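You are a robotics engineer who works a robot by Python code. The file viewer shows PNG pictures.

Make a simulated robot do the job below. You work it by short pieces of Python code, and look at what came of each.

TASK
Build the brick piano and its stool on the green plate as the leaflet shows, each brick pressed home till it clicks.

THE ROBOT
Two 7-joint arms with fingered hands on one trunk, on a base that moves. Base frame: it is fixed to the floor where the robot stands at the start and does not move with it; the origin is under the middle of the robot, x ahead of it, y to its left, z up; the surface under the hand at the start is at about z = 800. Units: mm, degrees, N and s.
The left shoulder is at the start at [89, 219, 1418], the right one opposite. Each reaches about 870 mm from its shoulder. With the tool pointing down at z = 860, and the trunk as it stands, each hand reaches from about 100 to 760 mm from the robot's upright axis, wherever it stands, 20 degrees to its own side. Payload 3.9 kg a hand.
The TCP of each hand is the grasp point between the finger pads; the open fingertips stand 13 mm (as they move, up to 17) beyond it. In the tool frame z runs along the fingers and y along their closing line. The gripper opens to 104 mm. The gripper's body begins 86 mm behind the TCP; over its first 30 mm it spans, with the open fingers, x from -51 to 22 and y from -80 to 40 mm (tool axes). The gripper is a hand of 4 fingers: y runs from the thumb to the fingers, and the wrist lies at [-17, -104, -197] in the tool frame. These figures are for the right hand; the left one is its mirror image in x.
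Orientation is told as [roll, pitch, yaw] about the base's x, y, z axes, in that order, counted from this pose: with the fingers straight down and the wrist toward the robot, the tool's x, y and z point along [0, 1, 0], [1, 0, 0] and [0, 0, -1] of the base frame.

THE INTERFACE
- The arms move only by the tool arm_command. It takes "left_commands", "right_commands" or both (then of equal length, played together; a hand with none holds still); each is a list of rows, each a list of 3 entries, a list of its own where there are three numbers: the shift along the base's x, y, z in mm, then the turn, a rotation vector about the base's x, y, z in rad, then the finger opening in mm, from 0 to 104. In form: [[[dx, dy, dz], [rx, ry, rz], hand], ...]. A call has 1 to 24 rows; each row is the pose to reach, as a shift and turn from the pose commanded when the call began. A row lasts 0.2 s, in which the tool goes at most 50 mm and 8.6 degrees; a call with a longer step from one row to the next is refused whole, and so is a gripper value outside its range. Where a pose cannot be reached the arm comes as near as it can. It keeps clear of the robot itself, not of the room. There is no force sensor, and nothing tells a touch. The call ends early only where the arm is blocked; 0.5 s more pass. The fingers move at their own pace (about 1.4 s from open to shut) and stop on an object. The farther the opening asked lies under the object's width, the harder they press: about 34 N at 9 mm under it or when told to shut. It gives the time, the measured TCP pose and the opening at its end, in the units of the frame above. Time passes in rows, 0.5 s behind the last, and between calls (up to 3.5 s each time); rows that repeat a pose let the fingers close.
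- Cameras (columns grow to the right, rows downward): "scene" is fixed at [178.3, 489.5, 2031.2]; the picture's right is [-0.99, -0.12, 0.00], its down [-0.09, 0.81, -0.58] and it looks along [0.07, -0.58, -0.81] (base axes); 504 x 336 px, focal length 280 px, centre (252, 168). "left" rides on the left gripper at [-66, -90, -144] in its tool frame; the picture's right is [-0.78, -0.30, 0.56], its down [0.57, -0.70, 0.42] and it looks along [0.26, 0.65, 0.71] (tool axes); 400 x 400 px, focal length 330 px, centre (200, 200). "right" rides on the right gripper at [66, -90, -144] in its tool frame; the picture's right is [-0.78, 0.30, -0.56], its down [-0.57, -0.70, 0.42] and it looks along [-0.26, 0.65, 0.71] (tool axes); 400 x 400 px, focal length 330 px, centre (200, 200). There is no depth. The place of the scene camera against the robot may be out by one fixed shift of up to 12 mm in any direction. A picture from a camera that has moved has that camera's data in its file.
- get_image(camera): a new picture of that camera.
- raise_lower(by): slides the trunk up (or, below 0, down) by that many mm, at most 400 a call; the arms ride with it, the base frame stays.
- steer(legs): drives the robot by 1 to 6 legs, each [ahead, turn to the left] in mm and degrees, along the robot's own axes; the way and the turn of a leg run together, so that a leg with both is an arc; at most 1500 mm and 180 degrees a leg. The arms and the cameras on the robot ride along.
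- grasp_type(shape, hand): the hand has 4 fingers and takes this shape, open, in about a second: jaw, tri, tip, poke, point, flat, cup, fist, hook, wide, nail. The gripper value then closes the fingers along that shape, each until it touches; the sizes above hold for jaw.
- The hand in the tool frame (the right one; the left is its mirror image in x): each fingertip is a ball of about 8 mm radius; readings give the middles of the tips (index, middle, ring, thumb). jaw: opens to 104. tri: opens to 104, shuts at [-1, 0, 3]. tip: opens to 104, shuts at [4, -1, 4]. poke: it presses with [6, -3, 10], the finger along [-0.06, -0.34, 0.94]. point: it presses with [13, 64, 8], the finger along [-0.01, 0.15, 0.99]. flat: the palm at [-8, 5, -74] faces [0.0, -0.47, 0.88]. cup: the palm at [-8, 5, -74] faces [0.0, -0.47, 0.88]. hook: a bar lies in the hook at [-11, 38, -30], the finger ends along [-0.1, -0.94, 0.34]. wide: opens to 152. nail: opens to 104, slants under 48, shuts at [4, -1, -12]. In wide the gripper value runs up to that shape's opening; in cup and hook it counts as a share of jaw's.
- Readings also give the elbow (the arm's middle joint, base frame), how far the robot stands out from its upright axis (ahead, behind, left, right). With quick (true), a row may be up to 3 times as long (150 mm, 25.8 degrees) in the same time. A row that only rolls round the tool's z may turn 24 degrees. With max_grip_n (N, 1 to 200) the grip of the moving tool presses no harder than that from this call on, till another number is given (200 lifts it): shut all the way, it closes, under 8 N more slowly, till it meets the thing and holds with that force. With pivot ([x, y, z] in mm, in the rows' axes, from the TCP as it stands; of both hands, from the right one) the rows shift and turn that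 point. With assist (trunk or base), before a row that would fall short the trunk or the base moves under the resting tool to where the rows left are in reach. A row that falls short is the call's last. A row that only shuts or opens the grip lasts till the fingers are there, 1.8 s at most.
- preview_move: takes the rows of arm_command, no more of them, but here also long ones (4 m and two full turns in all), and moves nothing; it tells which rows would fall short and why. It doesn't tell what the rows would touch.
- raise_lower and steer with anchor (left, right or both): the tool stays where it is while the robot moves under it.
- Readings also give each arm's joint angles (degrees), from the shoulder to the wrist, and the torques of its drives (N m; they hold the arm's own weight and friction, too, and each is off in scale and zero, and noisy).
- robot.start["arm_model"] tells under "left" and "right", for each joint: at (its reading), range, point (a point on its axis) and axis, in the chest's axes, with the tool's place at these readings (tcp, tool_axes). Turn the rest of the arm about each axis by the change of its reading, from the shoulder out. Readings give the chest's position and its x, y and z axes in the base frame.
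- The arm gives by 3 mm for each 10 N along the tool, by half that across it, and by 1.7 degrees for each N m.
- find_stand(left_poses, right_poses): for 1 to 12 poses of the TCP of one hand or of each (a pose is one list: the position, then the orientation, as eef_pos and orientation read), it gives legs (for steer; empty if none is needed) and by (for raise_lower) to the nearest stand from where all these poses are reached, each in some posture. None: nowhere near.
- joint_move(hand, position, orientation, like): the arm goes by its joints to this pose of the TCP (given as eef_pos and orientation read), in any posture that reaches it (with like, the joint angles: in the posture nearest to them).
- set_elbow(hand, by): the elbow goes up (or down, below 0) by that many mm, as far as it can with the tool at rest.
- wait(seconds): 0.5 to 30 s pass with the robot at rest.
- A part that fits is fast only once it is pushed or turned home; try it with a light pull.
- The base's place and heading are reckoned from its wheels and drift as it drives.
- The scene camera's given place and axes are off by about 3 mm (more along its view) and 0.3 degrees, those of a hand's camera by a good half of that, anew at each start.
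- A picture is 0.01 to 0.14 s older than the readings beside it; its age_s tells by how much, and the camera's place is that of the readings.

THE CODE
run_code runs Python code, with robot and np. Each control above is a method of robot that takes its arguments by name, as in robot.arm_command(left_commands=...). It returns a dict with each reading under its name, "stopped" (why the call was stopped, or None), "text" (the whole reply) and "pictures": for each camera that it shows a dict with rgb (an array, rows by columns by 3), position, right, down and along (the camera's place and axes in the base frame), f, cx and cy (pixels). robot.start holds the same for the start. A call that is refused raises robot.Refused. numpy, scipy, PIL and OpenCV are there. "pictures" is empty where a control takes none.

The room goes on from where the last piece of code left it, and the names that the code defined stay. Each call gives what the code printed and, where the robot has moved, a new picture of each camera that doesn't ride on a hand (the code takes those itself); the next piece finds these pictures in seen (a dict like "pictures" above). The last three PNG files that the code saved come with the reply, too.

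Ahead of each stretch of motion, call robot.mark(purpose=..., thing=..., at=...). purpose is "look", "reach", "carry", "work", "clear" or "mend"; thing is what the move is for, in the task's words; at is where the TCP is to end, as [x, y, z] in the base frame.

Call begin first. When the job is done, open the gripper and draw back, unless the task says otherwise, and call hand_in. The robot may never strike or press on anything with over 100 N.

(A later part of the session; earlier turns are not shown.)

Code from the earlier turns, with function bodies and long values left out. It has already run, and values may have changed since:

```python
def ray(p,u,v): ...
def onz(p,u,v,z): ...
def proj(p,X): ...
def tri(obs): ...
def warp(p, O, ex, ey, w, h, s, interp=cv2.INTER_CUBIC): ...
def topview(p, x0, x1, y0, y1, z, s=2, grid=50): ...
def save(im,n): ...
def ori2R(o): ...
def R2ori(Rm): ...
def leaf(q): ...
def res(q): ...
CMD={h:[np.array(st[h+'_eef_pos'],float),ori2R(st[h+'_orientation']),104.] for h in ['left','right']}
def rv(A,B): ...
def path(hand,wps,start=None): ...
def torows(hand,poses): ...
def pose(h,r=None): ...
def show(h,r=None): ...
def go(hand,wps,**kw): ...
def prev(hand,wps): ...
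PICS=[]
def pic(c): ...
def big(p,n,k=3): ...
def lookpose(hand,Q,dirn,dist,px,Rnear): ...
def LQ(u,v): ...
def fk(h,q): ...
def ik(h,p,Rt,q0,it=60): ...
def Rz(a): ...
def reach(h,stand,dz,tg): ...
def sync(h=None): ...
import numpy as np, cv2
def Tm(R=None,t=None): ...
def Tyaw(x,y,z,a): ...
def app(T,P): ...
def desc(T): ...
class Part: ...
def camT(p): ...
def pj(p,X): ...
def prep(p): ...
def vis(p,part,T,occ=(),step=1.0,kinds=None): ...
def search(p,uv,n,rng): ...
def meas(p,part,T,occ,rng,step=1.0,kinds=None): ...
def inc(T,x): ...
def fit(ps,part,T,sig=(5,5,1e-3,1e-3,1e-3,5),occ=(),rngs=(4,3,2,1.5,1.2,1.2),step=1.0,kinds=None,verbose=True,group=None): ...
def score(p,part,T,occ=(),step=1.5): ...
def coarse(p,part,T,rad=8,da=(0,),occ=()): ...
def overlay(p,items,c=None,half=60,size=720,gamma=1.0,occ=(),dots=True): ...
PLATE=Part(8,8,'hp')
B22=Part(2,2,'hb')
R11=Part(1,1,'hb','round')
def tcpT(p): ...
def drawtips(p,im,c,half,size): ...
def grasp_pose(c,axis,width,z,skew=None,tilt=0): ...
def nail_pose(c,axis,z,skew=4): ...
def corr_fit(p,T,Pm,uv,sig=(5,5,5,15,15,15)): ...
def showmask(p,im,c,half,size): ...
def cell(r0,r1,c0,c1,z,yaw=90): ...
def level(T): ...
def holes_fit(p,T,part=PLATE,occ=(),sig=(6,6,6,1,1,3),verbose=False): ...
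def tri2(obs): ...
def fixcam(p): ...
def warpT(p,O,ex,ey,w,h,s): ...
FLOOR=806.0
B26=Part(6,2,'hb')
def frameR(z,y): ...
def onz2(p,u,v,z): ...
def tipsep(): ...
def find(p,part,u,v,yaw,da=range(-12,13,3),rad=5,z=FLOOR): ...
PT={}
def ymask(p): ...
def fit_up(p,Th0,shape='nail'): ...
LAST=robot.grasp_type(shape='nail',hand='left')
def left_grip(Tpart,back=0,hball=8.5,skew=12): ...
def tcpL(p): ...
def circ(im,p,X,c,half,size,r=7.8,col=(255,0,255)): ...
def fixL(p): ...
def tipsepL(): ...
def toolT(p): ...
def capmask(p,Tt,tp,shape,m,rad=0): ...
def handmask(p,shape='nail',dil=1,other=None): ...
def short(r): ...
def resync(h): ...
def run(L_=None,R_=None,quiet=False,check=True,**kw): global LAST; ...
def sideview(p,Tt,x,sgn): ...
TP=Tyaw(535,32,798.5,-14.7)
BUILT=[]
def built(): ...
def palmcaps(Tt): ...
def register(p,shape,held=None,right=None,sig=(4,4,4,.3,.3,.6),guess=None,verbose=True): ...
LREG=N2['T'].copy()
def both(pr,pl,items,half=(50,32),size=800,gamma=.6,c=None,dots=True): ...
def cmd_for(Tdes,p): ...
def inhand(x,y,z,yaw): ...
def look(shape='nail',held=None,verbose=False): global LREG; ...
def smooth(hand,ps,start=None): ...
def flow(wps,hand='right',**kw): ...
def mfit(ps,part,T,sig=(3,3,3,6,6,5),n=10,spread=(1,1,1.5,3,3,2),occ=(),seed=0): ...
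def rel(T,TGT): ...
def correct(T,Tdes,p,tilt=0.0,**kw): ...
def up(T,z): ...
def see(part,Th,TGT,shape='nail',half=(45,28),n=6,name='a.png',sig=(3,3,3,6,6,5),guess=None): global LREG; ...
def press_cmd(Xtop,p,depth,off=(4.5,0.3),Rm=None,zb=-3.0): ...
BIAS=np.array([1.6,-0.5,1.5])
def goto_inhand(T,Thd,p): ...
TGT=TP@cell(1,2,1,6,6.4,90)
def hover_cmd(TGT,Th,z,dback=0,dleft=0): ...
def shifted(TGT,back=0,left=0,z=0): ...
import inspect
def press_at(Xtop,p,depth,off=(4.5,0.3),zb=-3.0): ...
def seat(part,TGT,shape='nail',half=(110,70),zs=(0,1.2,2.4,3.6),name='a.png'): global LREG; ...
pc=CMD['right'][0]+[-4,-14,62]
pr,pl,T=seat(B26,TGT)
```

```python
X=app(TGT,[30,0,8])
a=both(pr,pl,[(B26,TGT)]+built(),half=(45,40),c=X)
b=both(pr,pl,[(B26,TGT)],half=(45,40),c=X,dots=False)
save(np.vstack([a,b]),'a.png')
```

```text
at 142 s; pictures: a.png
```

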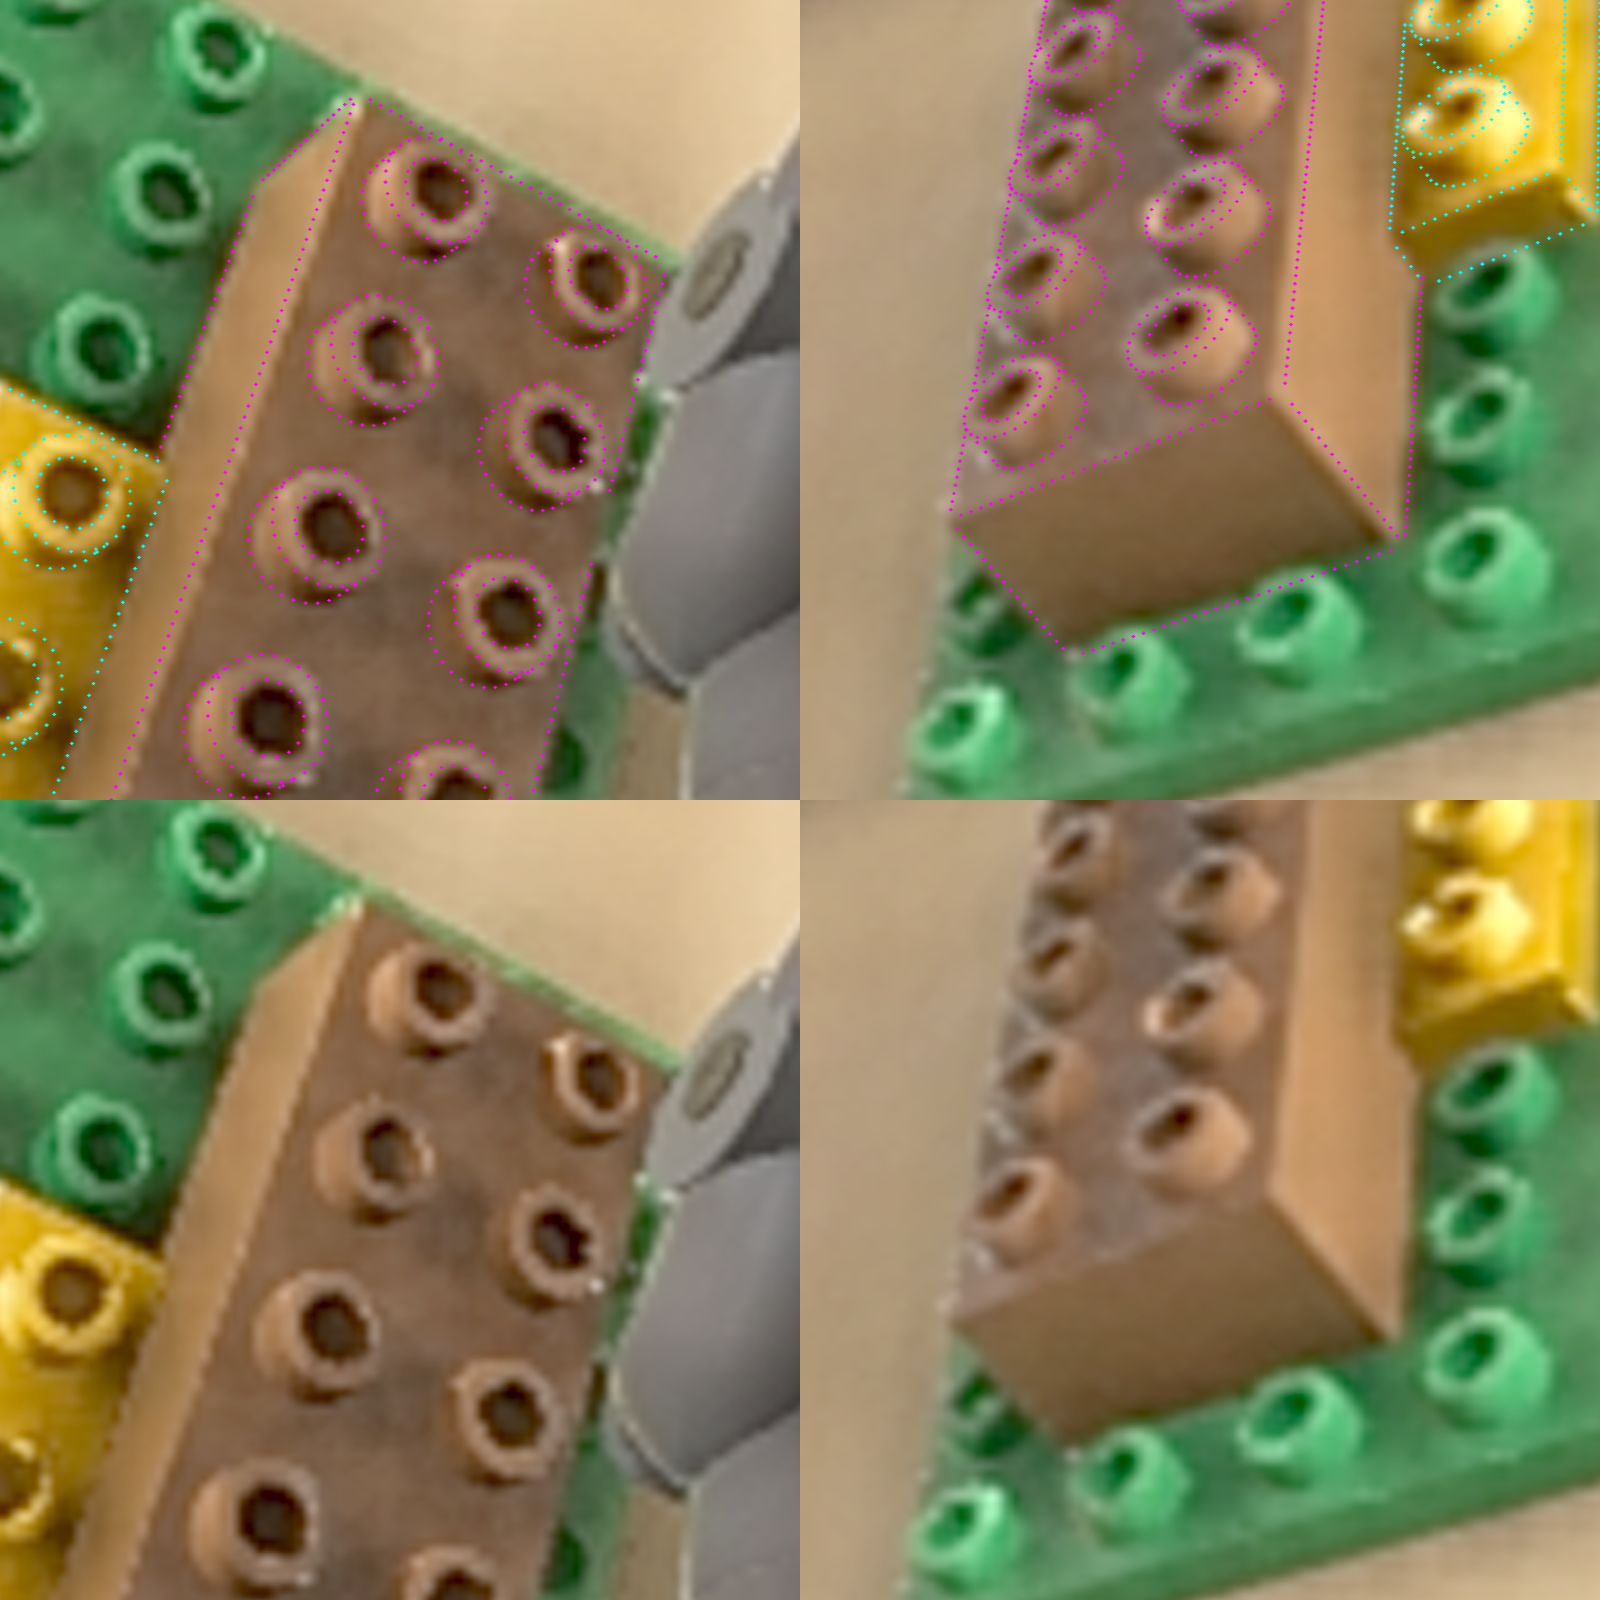

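```python
BUILT.append((B26,cell(1,2,1,6,6.4,90)))
c=PT['legN'][1][:3,3]
pg,Rg=grasp_pose(c,60,15.6,FLOOR+14)
print(pg,R2ori(Rg))
robot.mark(purpose='reach',thing='brown round 1x1 leg',at=list(pg))
LAST=robot.grasp_type(shape='tip',hand='right'); CMD['right'][2]=98
flow([dict(p=pg+[20,70,62],R=Rg,w=50),dict(p=pg+[0,0,32]+BIAS,w=32)])
pr=pic('right'); fixcam(pr); handmask(pr,'tip',1)
T=coarse(pr,R11,PT['legN'][1],6,[0]); T=fit([pr],R11,T,sig=(5,5,.01,.01,.01,.01))
im=overlay(pr,[(R11,T)],c=pj(pr,T[:3,3]),half=60,size=800); save(np.hstack([im,cv2.resize(pr['rgb'],(800,800),interpolation=cv2.INTER_CUBIC)]),'a.png')
print(desc(np.linalg.inv(tcpT(pr))@T),tipsep())
```

```text
[ 488.93027707 -234.18711126  823.3       ] [ 0.          0.         47.55281016]
right t 144.7 pos [ 491.4 -234.7  857.3] ori [-0.2, 0.2, 47.6] w 33.4 | err [ 0.9 -0.   0.5] [-0.3 -0.   0. ] stop None
fit [ 484.39 -231.5   806.      0.      0.      0.  ] sd [0.17 0.12 0.01 0.01 0.01 0.01] n 174 inl 0.84
[   8.1    -1.34   49.8  -179.63    0.13  137.61] (array([ 9.5, 22.2,  4.2]), array([  0.1, -27.2,   3.4]), np.float64(50.3), array([-10.9,  -4.1, -45.9]))
at 145 s; pictures: scene, a.png
```

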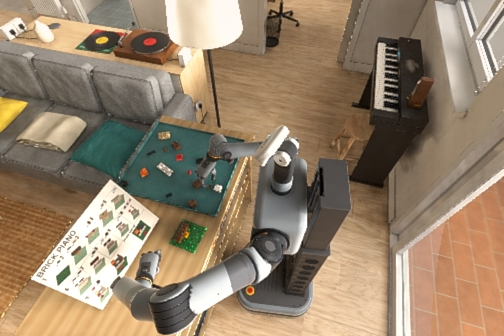

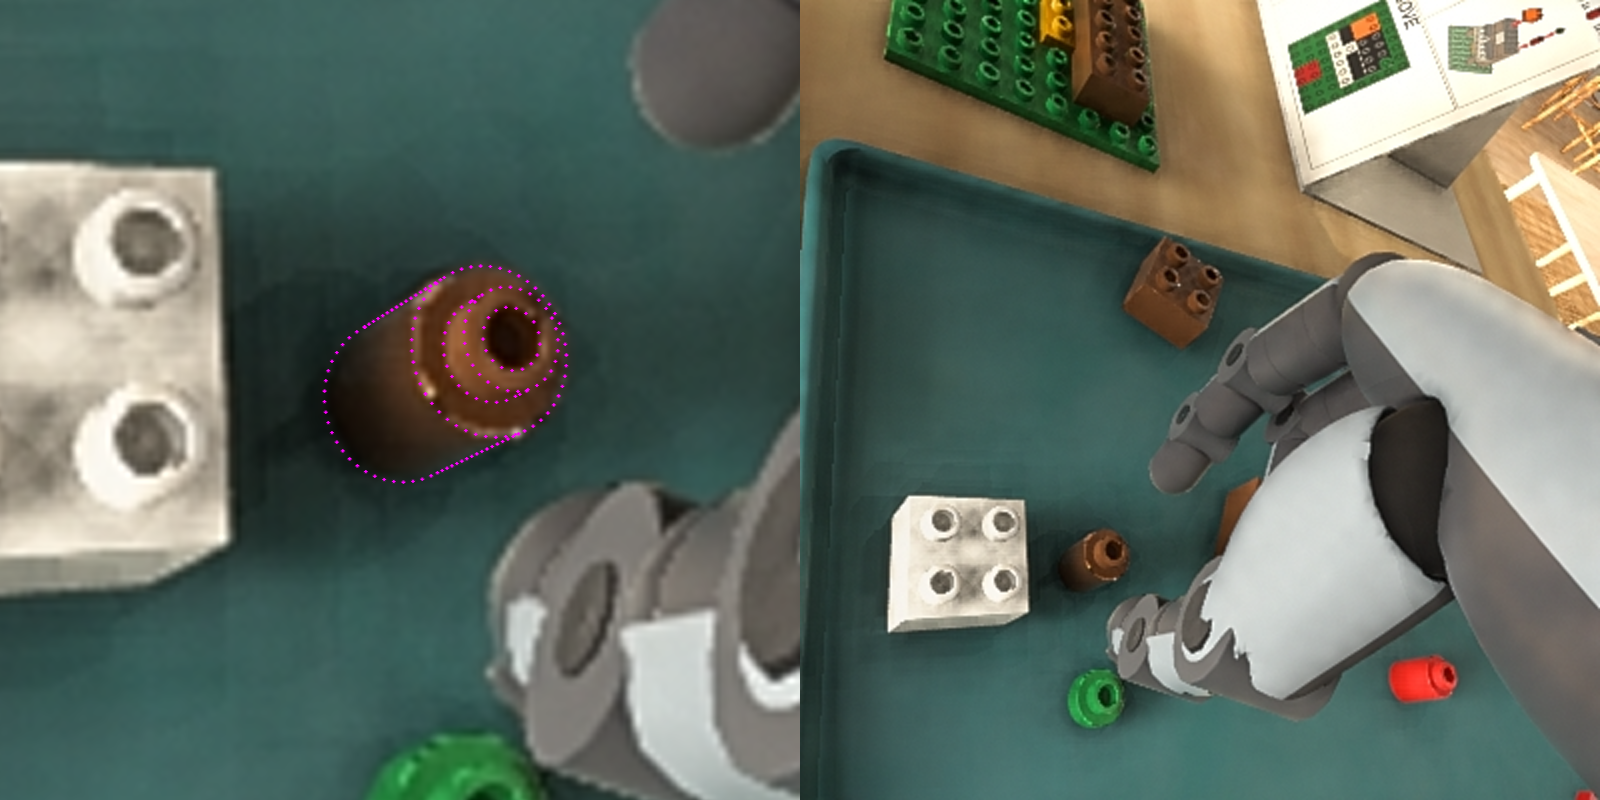

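```python
def to_inhand_pos(T,xyz,p):
    Ta=tcpT(p); return p['cmd'][0]+(T[:3,3]-app(Ta,xyz))
pc=to_inhand_pos(T,[4.0,-0.9,17.5],pr); print(pc)
robot.mark(purpose='reach',thing='brown round 1x1 leg',at=list(pc))
go('right',[dict(p=pc+[0,0,14],w=28),dict(p=pc)])
pr2=pic('right'); fixcam(pr2); handmask(pr2,'tip',1)
T2=fit([pr2],R11,T,sig=(3,3,.01,.01,.01,.01))
im=overlay(pr2,[(R11,T2)],c=pj(pr2,T2[:3,3]),half=70,size=800); save(im,'a.png')
print(desc(np.linalg.inv(tcpT(pr2))@T2),tipsep())
```

```text
[ 487.13104719 -232.45269894  824.49625125]
right t 145.8 pos [ 487.4 -233.8  824. ] ori [-0.1, 0.3, 47.5] w 26.1 | err [ 0.3 -1.3 -0.5] [-0.3  0.1 -0.1] stop None
fit [ 484.06 -231.16  806.      0.     -0.      0.  ] sd [0.24 0.13 0.01 0.01 0.01 0.01] n 171 inl 0.77
[   4.47   -1.13   17.53 -179.71    0.14  137.4 ] (array([ 8.7, 20.4,  4.4]), array([  0.3, -22.4,   3. ]), np.float64(43.6), array([-10.9,  -4.1, -45.9]))
at 146 s; pictures: scene, a.png
```

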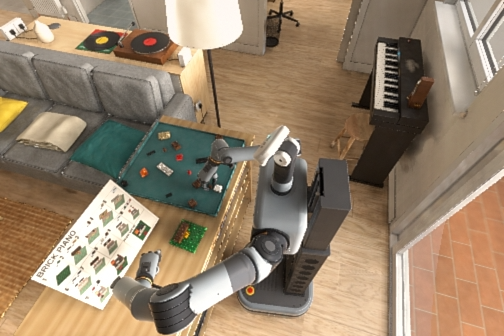

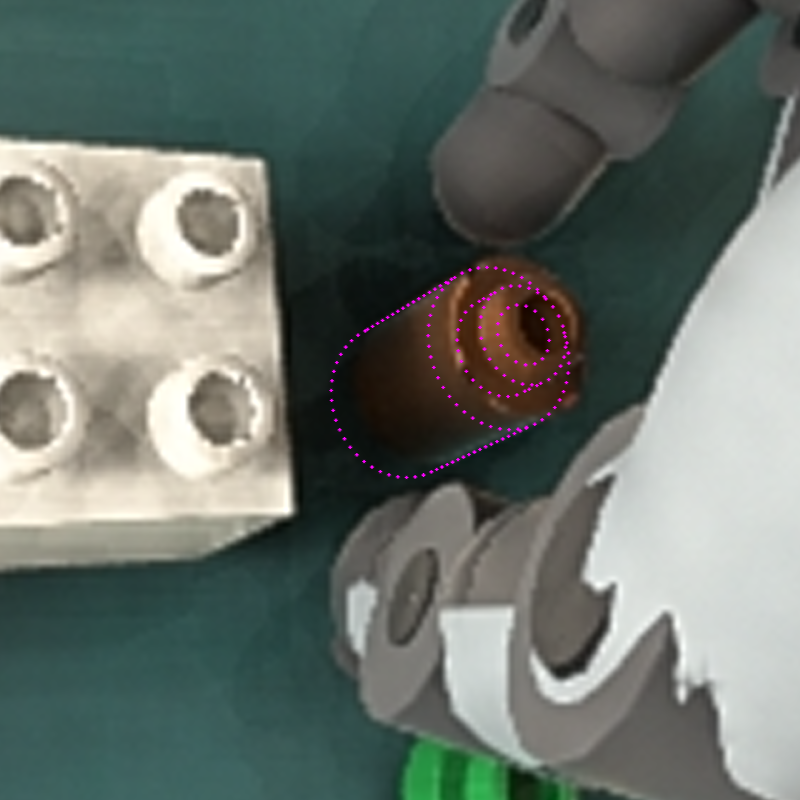

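```python
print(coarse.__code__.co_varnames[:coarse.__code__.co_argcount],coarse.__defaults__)
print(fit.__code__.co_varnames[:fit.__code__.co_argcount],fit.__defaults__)
T2=coarse(pr2,R11,T,4,[0]); T2=fit([pr2],R11,T2,sig=(3,3,.01,.01,.01,.01),rngs=(1.5,1.2,1.2))
print(desc(np.linalg.inv(tcpT(pr2))@T2))
best=[]
for z in np.arange(802,811,1.0):
    a=fit([pr],R11,Tyaw(*onz2(pr,*pj(pr,app(T,[0,0,20])),z+20)[:2],z,0),sig=(3,3,.01,.01,.01,.01),rngs=(1.5,1.2),verbose=False)
    b=fit([pr2],R11,Tyaw(*onz2(pr2,*pj(pr2,app(T2,[0,0,20])),z+20)[:2],z,0),sig=(3,3,.01,.01,.01,.01),rngs=(1.5,1.2),verbose=False)
    print(z,desc(a)[:2],desc(b)[:2],round(score(pr,R11,a,(),1.0),2),round(score(pr2,R11,b,(),1.0),2),desc(np.linalg.inv(tcpT(pr2))@b)[:3])
save(overlay(pr2,[(R11,T2)],c=pj(pr2,T2[:3,3]),half=40,size=800),'a.png')
```

```text
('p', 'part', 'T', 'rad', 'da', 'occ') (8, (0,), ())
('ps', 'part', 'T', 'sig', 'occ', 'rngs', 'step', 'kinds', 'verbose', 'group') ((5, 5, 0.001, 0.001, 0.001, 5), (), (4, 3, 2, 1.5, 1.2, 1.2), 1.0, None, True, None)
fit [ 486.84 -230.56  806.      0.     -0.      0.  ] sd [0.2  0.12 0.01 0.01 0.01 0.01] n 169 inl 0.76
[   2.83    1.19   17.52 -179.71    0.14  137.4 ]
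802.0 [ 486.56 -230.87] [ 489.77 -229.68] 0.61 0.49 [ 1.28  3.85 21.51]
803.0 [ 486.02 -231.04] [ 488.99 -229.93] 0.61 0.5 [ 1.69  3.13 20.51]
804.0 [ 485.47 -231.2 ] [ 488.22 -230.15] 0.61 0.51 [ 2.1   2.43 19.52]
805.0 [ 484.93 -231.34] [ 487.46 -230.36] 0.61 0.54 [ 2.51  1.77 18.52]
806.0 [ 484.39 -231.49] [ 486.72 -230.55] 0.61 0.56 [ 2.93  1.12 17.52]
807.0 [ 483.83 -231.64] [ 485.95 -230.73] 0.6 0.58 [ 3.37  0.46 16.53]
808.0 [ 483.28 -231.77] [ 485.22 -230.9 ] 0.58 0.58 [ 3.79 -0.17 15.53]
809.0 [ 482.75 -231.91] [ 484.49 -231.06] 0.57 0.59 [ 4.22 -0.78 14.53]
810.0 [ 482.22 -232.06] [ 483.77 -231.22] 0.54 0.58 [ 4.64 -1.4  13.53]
at 146 s; pictures: a.png
```

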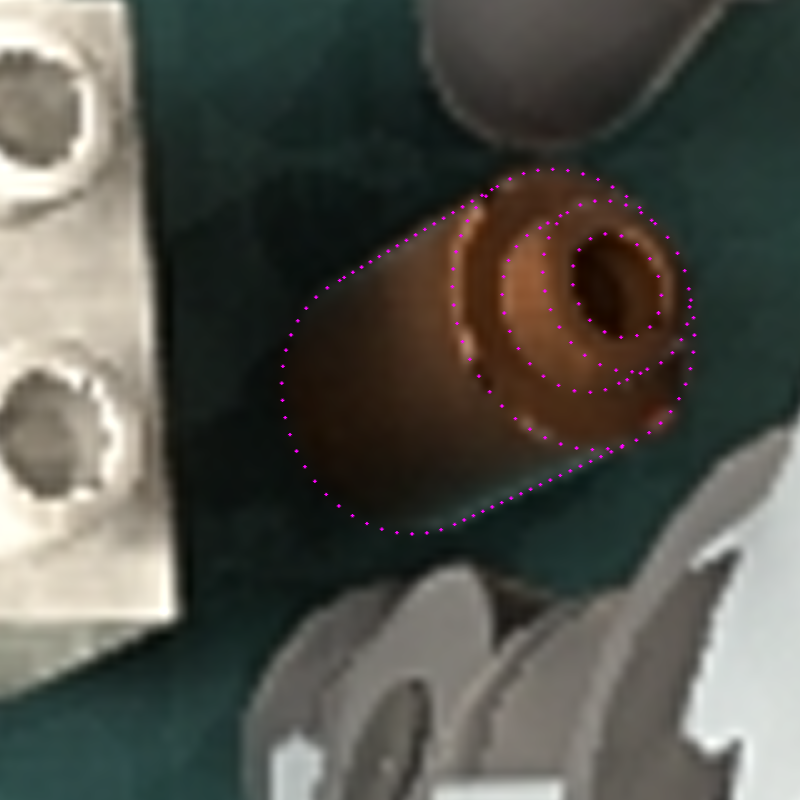

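```python
for p_ in (pr,pr2):
    Tw=coarse(p_,B22,PT['w22'][1],5,range(-6,7,2))
    for z in (804,806,808,810):
        X=onz2(p_,*pj(p_,app(Tw,[0,0,20])),z+20); T0=Tw.copy(); T0[:3,3]=[X[0],X[1],z]
        Tq=fit([p_],B22,T0,sig=(5,5,5,.01,.01,3),rngs=(2,1.5,1.2,1.2),verbose=False); print(z,desc(Tq),round(score(p_,B22,Tq,(),1.0),2))
```

```text
804 [ 444.23 -223.45  805.78    0.     -0.    -10.91] 0.58
806 [ 444.21 -223.46  805.83    0.     -0.    -10.91] 0.58
808 [ 444.2  -223.47  805.88    0.     -0.    -10.91] 0.58
810 [ 444.18 -223.48  805.93    0.     -0.    -10.91] 0.58
804 [ 445.86 -222.52  806.77    0.     -0.    -11.07] 0.57
806 [ 445.85 -222.53  806.8     0.     -0.    -11.07] 0.57
808 [ 445.83 -222.53  806.83    0.     -0.    -11.06] 0.57
810 [ 445.82 -222.54  806.86    0.     -0.    -11.06] 0.57
at 146 s; pictures: none, as the robot has not moved
```

```python
d=tcpT(pr2)[:3,:3]@np.array([-0.8,1.0,0.3])
p0=CMD['right'][0]+d
go('right',[dict(p=p0,w=22),dict(w=0),dict(n=2)],max_grip_n=12)
print(tipsep())
TGT=TP@cell(4,4,1,1,6.4,90)
robot.mark(purpose='carry',thing='brown round 1x1 leg',at=list(TGT[:3,3]+[0,0,17]))
pr3=pic('right'); fixcam(pr3); handmask(pr3,'tip',0)
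T3=mfit([pr3],R11,tcpT(pr3)@inhand(4,-0.8,17,0),sig=(2,2,.5,5,5,.01),n=8)
print(desc(np.linalg.inv(tcpT(pr3))@T3))
save(overlay(pr3,[(R11,T3)],c=pj(pr3,T3[:3,3]+[0,0,10]),half=40,size=800),'a.png')
```

```text
right t 149.8 pos [ 487.2 -233.8  823.1] ori [-0.1, 0.3, 47.5] w 0.0 | err [-1.2 -1.5 -1.1] [-0.3  0.1 -0.1] stop None
(array([7.4, 6.1, 5.2]), array([-4. , -9. ,  2.9]), np.float64(19.1), array([-11.3,  -3.7, -48.8]))
score 0.24 fit [ 484.94 -231.37  807.26   -1.29    0.38  138.17] sd [0.94 1.05 0.49 2.77 2.92 0.01] n 60 inl 0.78
[  3.47  -1.08  16.05 178.33  -0.3   -0.7 ]
at 150 s; pictures: scene, a.png
```

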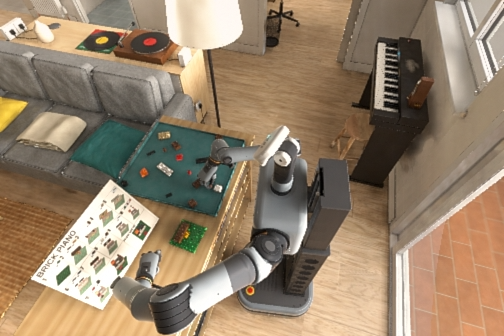

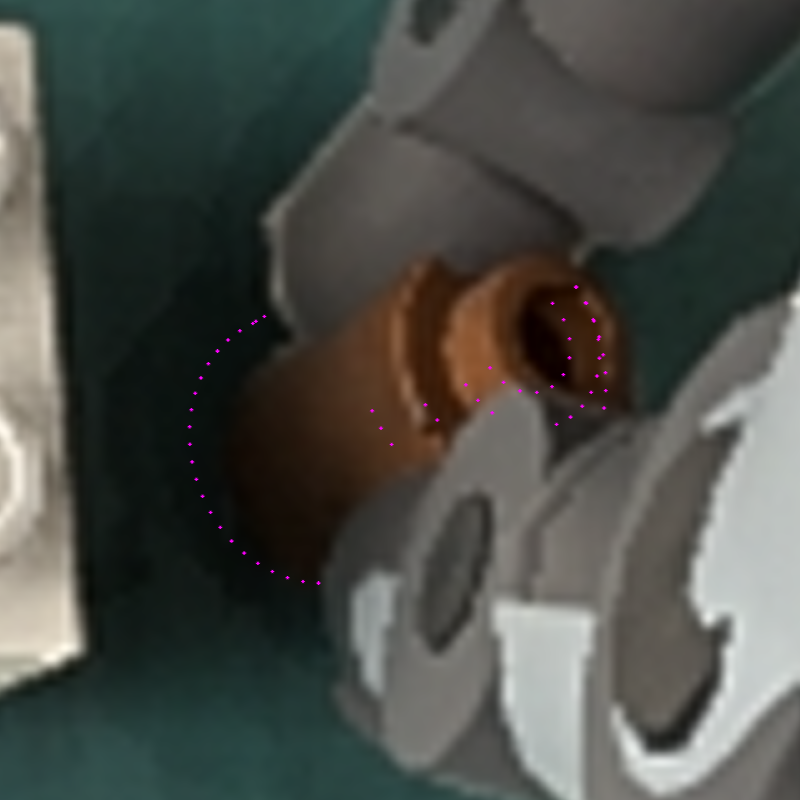

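```python
go('right',[dict(p=CMD['right'][0]+[0,0,12],v=6)])
print(tipsep())
pr3=pic('right'); fixcam(pr3); pr3['mask']=np.zeros((400,400),bool)
T3=tcpT(pr3)@inhand(1.7,-1.0,17,0)
save(np.hstack([overlay(pr3,[(R11,T3)],c=pj(pr3,T3[:3,3]+[0,0,10]),half=40,size=800),overlay(pr3,[(R11,T3)],c=pj(pr3,T3[:3,3]+[0,0,10]),half=40,size=800,dots=False)]),'a.png')
```

```text
right t 152.6 pos [ 488.3 -234.   836.9] ori [-0.1, 0.3, 47.7] w 0.0 | err [-0.1 -1.7  0.7] [-0.3  0.1  0.1] stop None
(array([7.4, 6.1, 5.2]), array([-1. , -9.5,  3. ]), np.float64(17.9), array([-11.1,  -2.1, -57.2]))
at 153 s; pictures: scene, a.png
```

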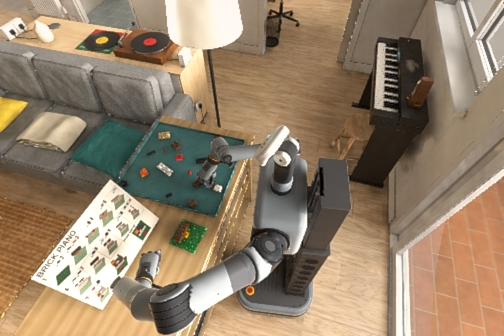

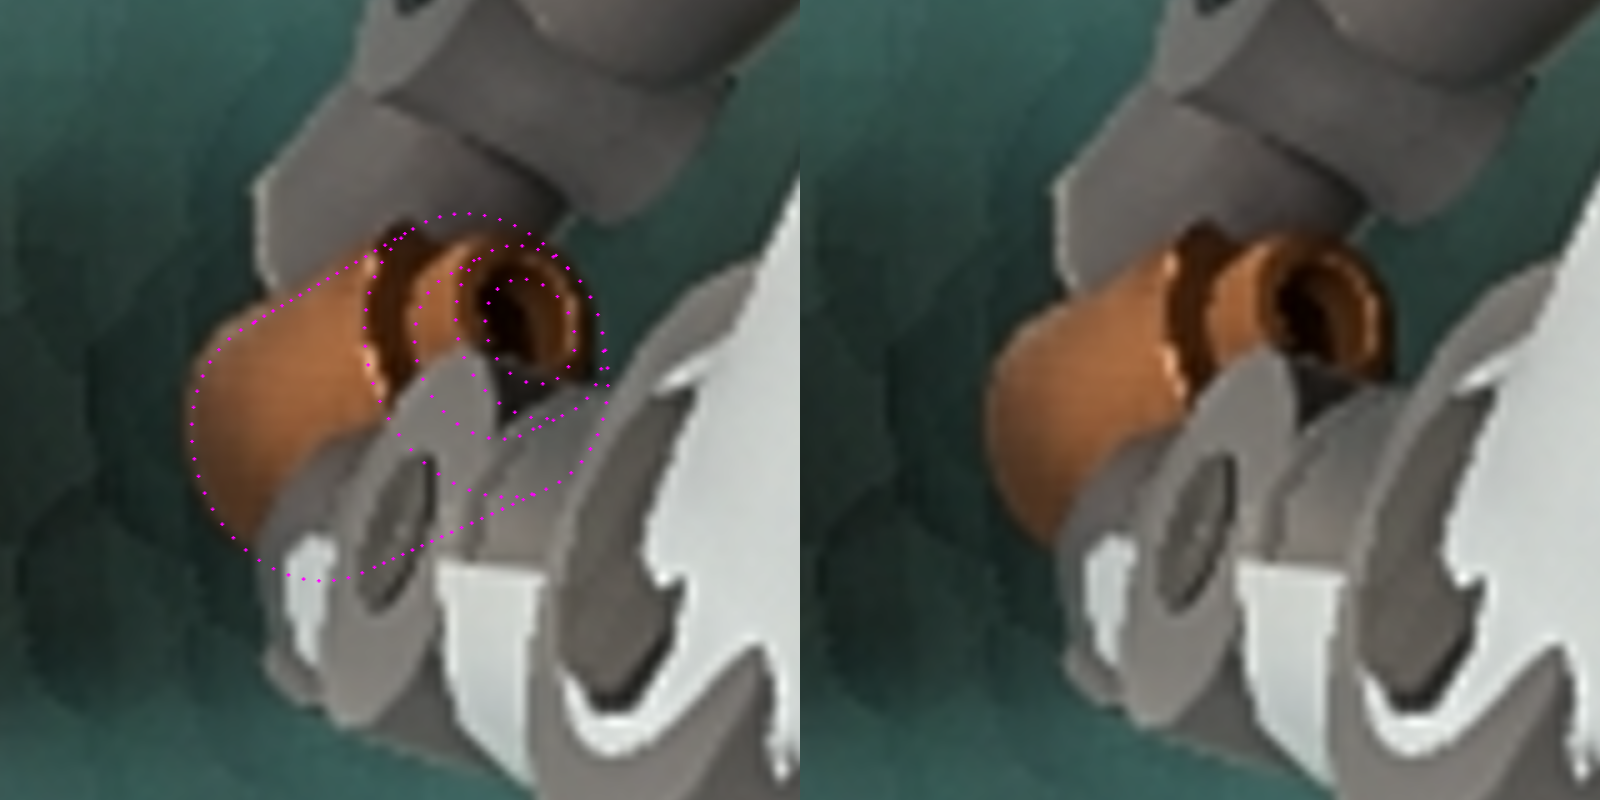

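```python
def handcaps(Tt,shape,w,hand='right'):
    s=w/2+8
    if shape=='nail' and w<48:
        i=np.array([7.5+w*.04,s-3,-12.]); t=np.array([0.5,-s,-12.])
        c=[(i,i+[0,20,-2],7.8),(i+[0,20,-2],i+[0,40,-20],10),(t,t+[0,-22,-4],8),(t+[0,-22,-5],t+[0,-26,-25],11)]
    else:
        i=np.array([7.5+w*.05,s-1,4.]); t=np.array([0.3,-s-1,3.])
        c=[(i,i+[0,10,-16],8),(i+[0,10,-16],i+[0,25-w*.15,-40],10),(t,t+[0,-10,-18],8.5),(t+[0,-10,-18],t+[0,-20+w*.1,-35],12)]
    c+=palmcaps(np.eye(4)); m=np.array([-1,1,1]) if hand=='left' else np.ones(3)
    return [(app(Tt,np.array(a)*m),app(Tt,np.array(b)*m),r) for a,b,r in c]
def cappts(caps,n=7):
    P=np.vstack([np.linspace(a,b,n) for a,b,r in caps]); r=np.repeat([r for a,b,r in caps],n); return P,r
def handgap(pR,RR,shape,w,L=None):
    L=L or CMD['left']; A,ra=cappts(handcaps(Tm(RR,pR),shape,w)); B,rb=cappts(handcaps(Tm(L[1],L[0]),'nail',L[2],'left'))
    D=np.linalg.norm(A[:,None]-B[None],axis=2)-ra[:,None]-rb[None]; i,j=np.unravel_index(D.argmin(),D.shape); return round(D.min(),1),A[i].round(),B[j].round()
def leafgap(pR,RR,shape,w):
    A,ra=cappts(handcaps(Tm(RR,pR),shape,w)); o=np.array([696,-37,801.]); a=np.array([821,-66,1078.])-o; b=np.array([738,133,801.])-o; b=b/np.linalg.norm(b)*420
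    G=np.array([o+a*s+b*t for s in np.linspace(0,1,40) for t in np.linspace(0,1,50)])
    return round((np.linalg.norm(A[:,None]-G[None],axis=2)-ra[:,None]).min(),1)
Th=inhand(2.2,-0.6,17,0)
Rr=CMD['right'][1]
def hover_round(TGT,Th,z,Rm): return TGT[:3,3]+[0,0,z]-Rm@Th[:3,3]+BIAS
for yaw in (47.5,55,63):
    Rm=ori2R([0,0,yaw]); ph=hover_round(TGT,Th,0,Rm); print(yaw,ph.round(1),handgap(ph,Rm,'tip',30),handgap(ph+[0,0,40],Rm,'tip',30))
```

```text
47.5 [541.   71.2 823.4] (np.float64(44.0), array([561., 100., 893.]), array([609., 154., 919.])) (np.float64(37.4), array([561., 100., 933.]), array([610., 149., 927.]))
55 [541.2  71.5 823.4] (np.float64(43.1), array([582.,  86., 893.]), array([609., 151., 923.])) (np.float64(35.8), array([582.,  86., 933.]), array([610., 149., 927.]))
63 [541.2  71.8 823.4] (np.float64(39.1), array([579.,  92., 893.]), array([609., 151., 923.])) (np.float64(31.6), array([579.,  92., 933.]), array([610., 149., 927.]))
at 153 s; pictures: none, as the robot has not moved
```

```python
Rm=CMD['right'][1]; ph=hover_round(TGT,Th,10,Rm)
robot.mark(purpose='carry',thing='brown round 1x1 leg',at=list(hover_round(TGT,Th,0,Rm)))
flow([dict(p=[492,-205,866],v=30),dict(p=[528,35,866]),dict(p=ph+[0,0,10],v=30),dict(p=ph)])
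print(tipsep())
def see_round(part,Th,TGT,shape='tip',half=(40,26),name='a.png',n=8,sig=(2,2,2,6,6,.01),guess=None):
    return see(part,Th,TGT,shape=shape,half=half,n=n,name=name,sig=sig,guess=guess)
pr,pl,T,Th2=see_round(R11,Th,TGT)
```

```text
right t 155.7 pos [540.5  70.7 834.2] ori [-0.1, 0.4, 47.6] w 0.0 | err [-0.5 -0.5  0.8] [-0.4  0.2  0. ] stop None
(array([7.4, 6.1, 5.2]), array([-1. , -9.5,  3. ]), np.float64(17.9), array([-11.1,  -2.1, -57.2]))
score 1.14 fit [535.2   71.   817.49   2.29   0.15 137.87] sd [0.28 0.34 0.41 1.47 1.58 0.01] n 72 inl 0.89
in hand [   2.83   -1.69   16.36 -177.85   -0.18   -0.75] cmd-act [ 2.6  0.8 -0.5]
off target: back -1.70 left -2.22 up 12.59 | rot about back -1.4 left 2.0 up 62.6
at 156 s; pictures: scene, a.png
```

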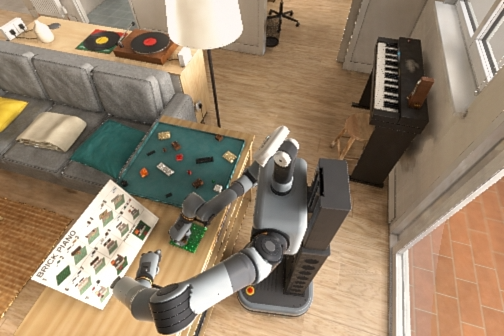

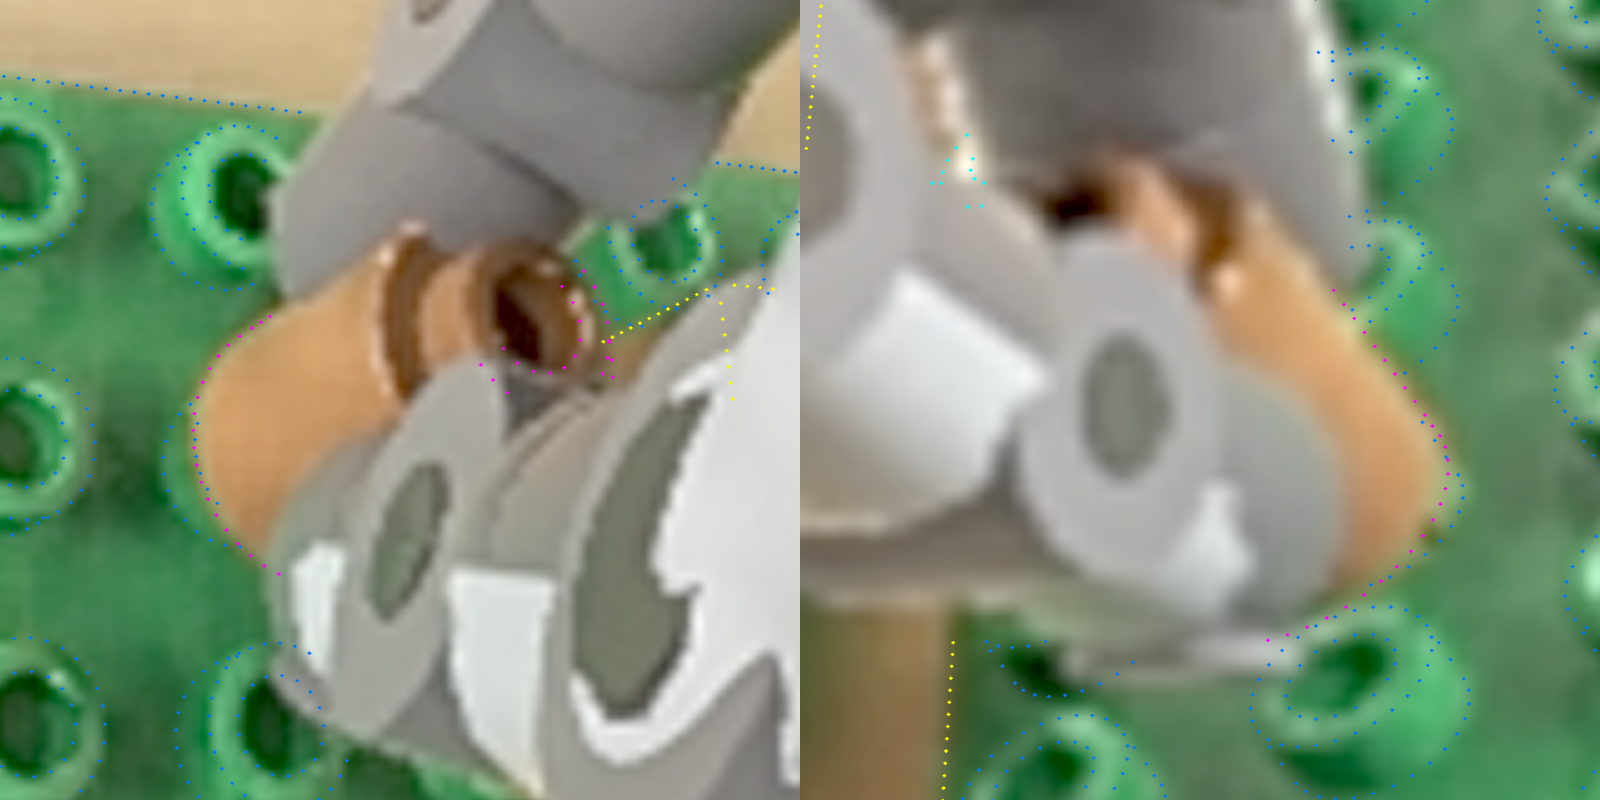

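```python
def greymask(p,thr=0.16,dil=1,grow=3):
    im=p['rgb'].astype(float)+8; ch=(im.max(2)-im.min(2))/im.max(2)
    m=cv2.dilate(p['mask'].astype(np.uint8),np.ones((2*grow+1,)*2,np.uint8))>0
    g=(m&(ch<thr)).astype(np.uint8); g=cv2.morphologyEx(g,cv2.MORPH_OPEN,np.ones((2,2),np.uint8)); g=cv2.morphologyEx(g,cv2.MORPH_CLOSE,np.ones((5,5),np.uint8))
    p['mask']=cv2.dilate(g,np.ones((2*dil+1,)*2,np.uint8))>0
def see(part,Th,TGT,shape='nail',half=(45,28),n=6,name='a.png',sig=(3,3,3,6,6,5),guess=None,grey=0):
    pr=pic('right'); fixcam(pr); T0=tcpT(pr)@Th if guess is None else guess
    global LREG
    register(pr,shape,held=(part,T0),verbose=False); T0=tcpT(pr)@Th if guess is None else guess
    pl=register(pic('left'),shape,held=(part,T0),right=pr,sig=(1,1,1,.1,.1,.15),verbose=False); LREG=pl['T'].copy()
    handmask(pr,shape,0); handmask(pl,'nail',0,other=(tcpT(pr),pr['tips'],shape))
    if grey: greymask(pr,grey); greymask(pl,grey)
    T=mfit([pr,pl],part,T0,n=n,occ=built(),sig=sig); Th2=np.linalg.inv(tcpT(pr))@T
    print('in hand',desc(Th2),'cmd-act',(CMD['right'][0]-tcpT(pr)[:3,3]).round(1)); rel(T,TGT)
    save(both(pr,pl,[(part,T)]+built()+[(PLATE,TP)],half=half),name); return pr,pl,T,Th2
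def see_round(part,Th,TGT,shape='tip',half=(40,26),name='a.png',n=8,sig=(2,2,2,6,6,.01),guess=None,grey=0.3):
    return see(part,Th,TGT,shape=shape,half=half,n=n,name=name,sig=sig,guess=guess,grey=grey)
pr,pl,T,Th2=see_round(R11,Th2,TGT)
```

```text
score 0.98 fit [535.15  70.89 817.27   2.07  -1.7  138.48] sd [0.28 0.34 0.44 1.39 1.13 0.01] n 107 inl 0.83
in hand [   2.97   -1.72   16.36 -178.05    1.85   -1.39] cmd-act [ 2.6  1.  -0.2]
off target: back -1.72 left -2.34 up 12.37 | rot about back 0.4 left 2.8 up 63.2
at 159 s; pictures: a.png
```

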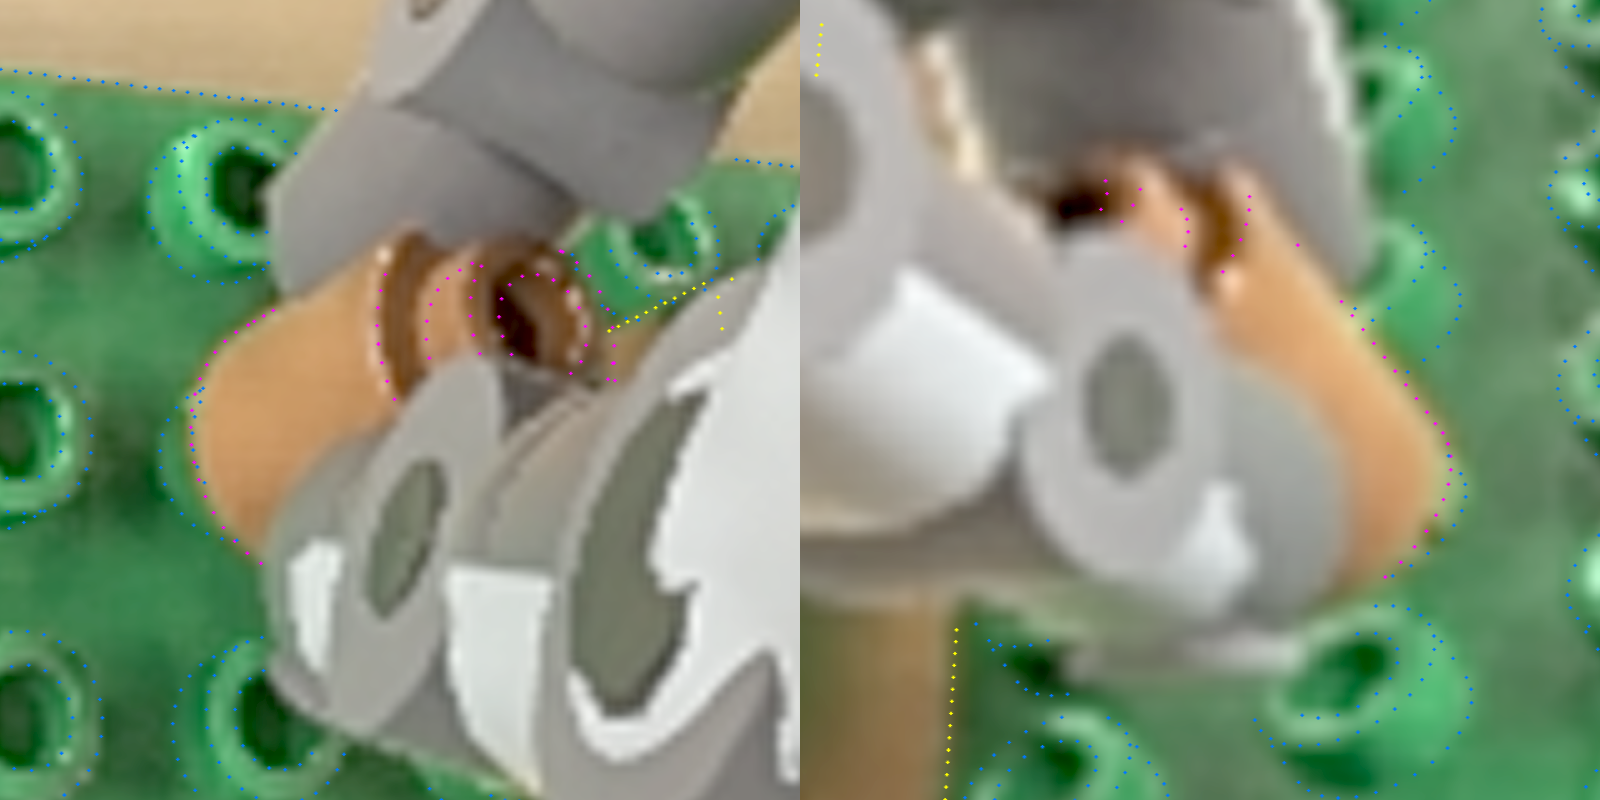

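```python
def rtarget(T,TGT,z=0):
    # target with the round part's own yaw
    return Tyaw(TGT[0,3],TGT[1,3],TGT[2,3]+z,np.degrees(np.arctan2(T[1,0],T[0,0])))
go('right',[correct(T,rtarget(T,TGT,5.5),pr,tilt=0.5,v=4)])
pr,pl,T,Th2=see_round(R11,Th2,TGT)
```

```text
right t 161.4 pos [540.6  73.8 827.3] ori [-1.1, -0.8, 47.6] w 0.0 | err [-2.3  0.9  0.7] [-0.4 -0.   0.1] stop None
score 0.80 fit [537.55  73.73 809.04  -2.31  -1.39 141.57] sd [0.33 0.36 0.52 1.43 1.47 0.01] n 105 inl 0.76
in hand [  4.17  -3.75  13.48 178.64   2.72  -4.42] cmd-act [ 0.1 -0.7  3.9]
off target: back -0.12 left 1.02 up 4.14 | rot about back 2.6 left -1.2 up 66.2
at 162 s; pictures: scene, a.png
```

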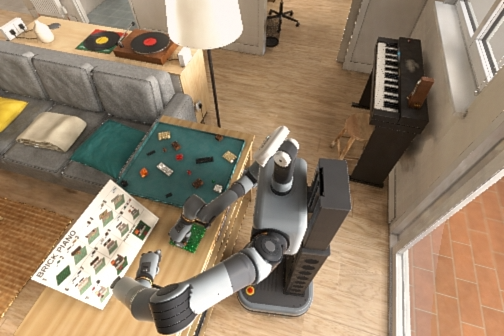

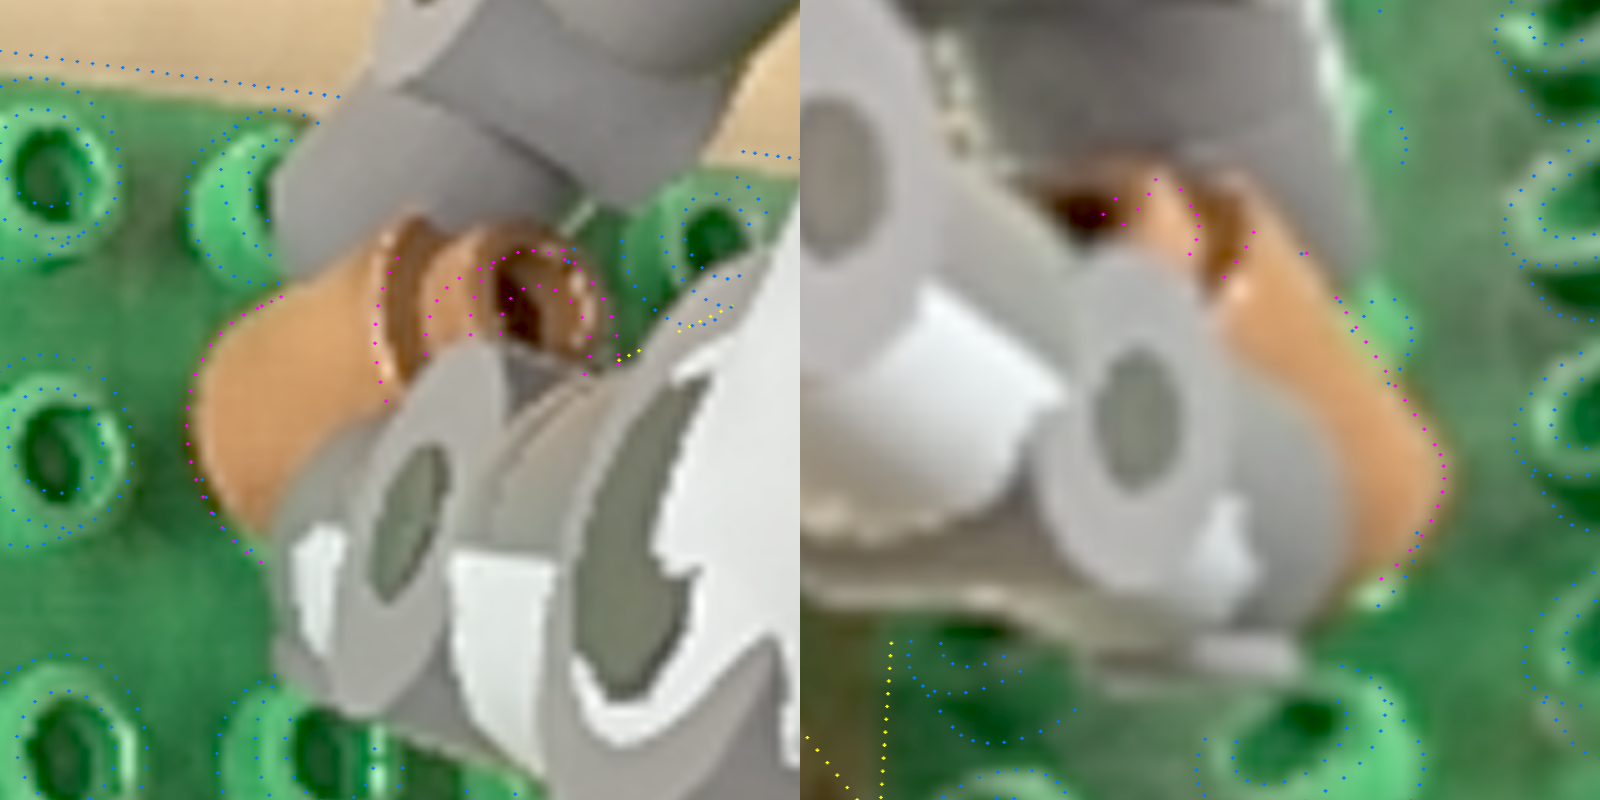

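```python
save(both(pr,pl,[(R11,T)]+built()+[(PLATE,TP)],half=(130,110),c=app(TP,[0,10,10])),'a.png')
print(desc(pl['T']),desc(pl['T0']))
print([ (q['id'],desc(q['T'])) for q in PICS[-8:] if q['cam']=='left' and 'T' in q])
```

```text
[ 512.3   295.74  980.58 -125.04   40.97 -173.76] [ 510.56  297.09  980.4  -124.5    40.96 -172.5 ]
[(107, array([ 512.44,  295.69,  980.65, -125.07,   40.94, -173.8 ])), (109, array([ 512.38,  295.66,  980.53, -125.05,   40.95, -173.77])), (111, array([ 512.3 ,  295.74,  980.58, -125.04,   40.97, -173.76]))]
at 162 s; pictures: a.png
```

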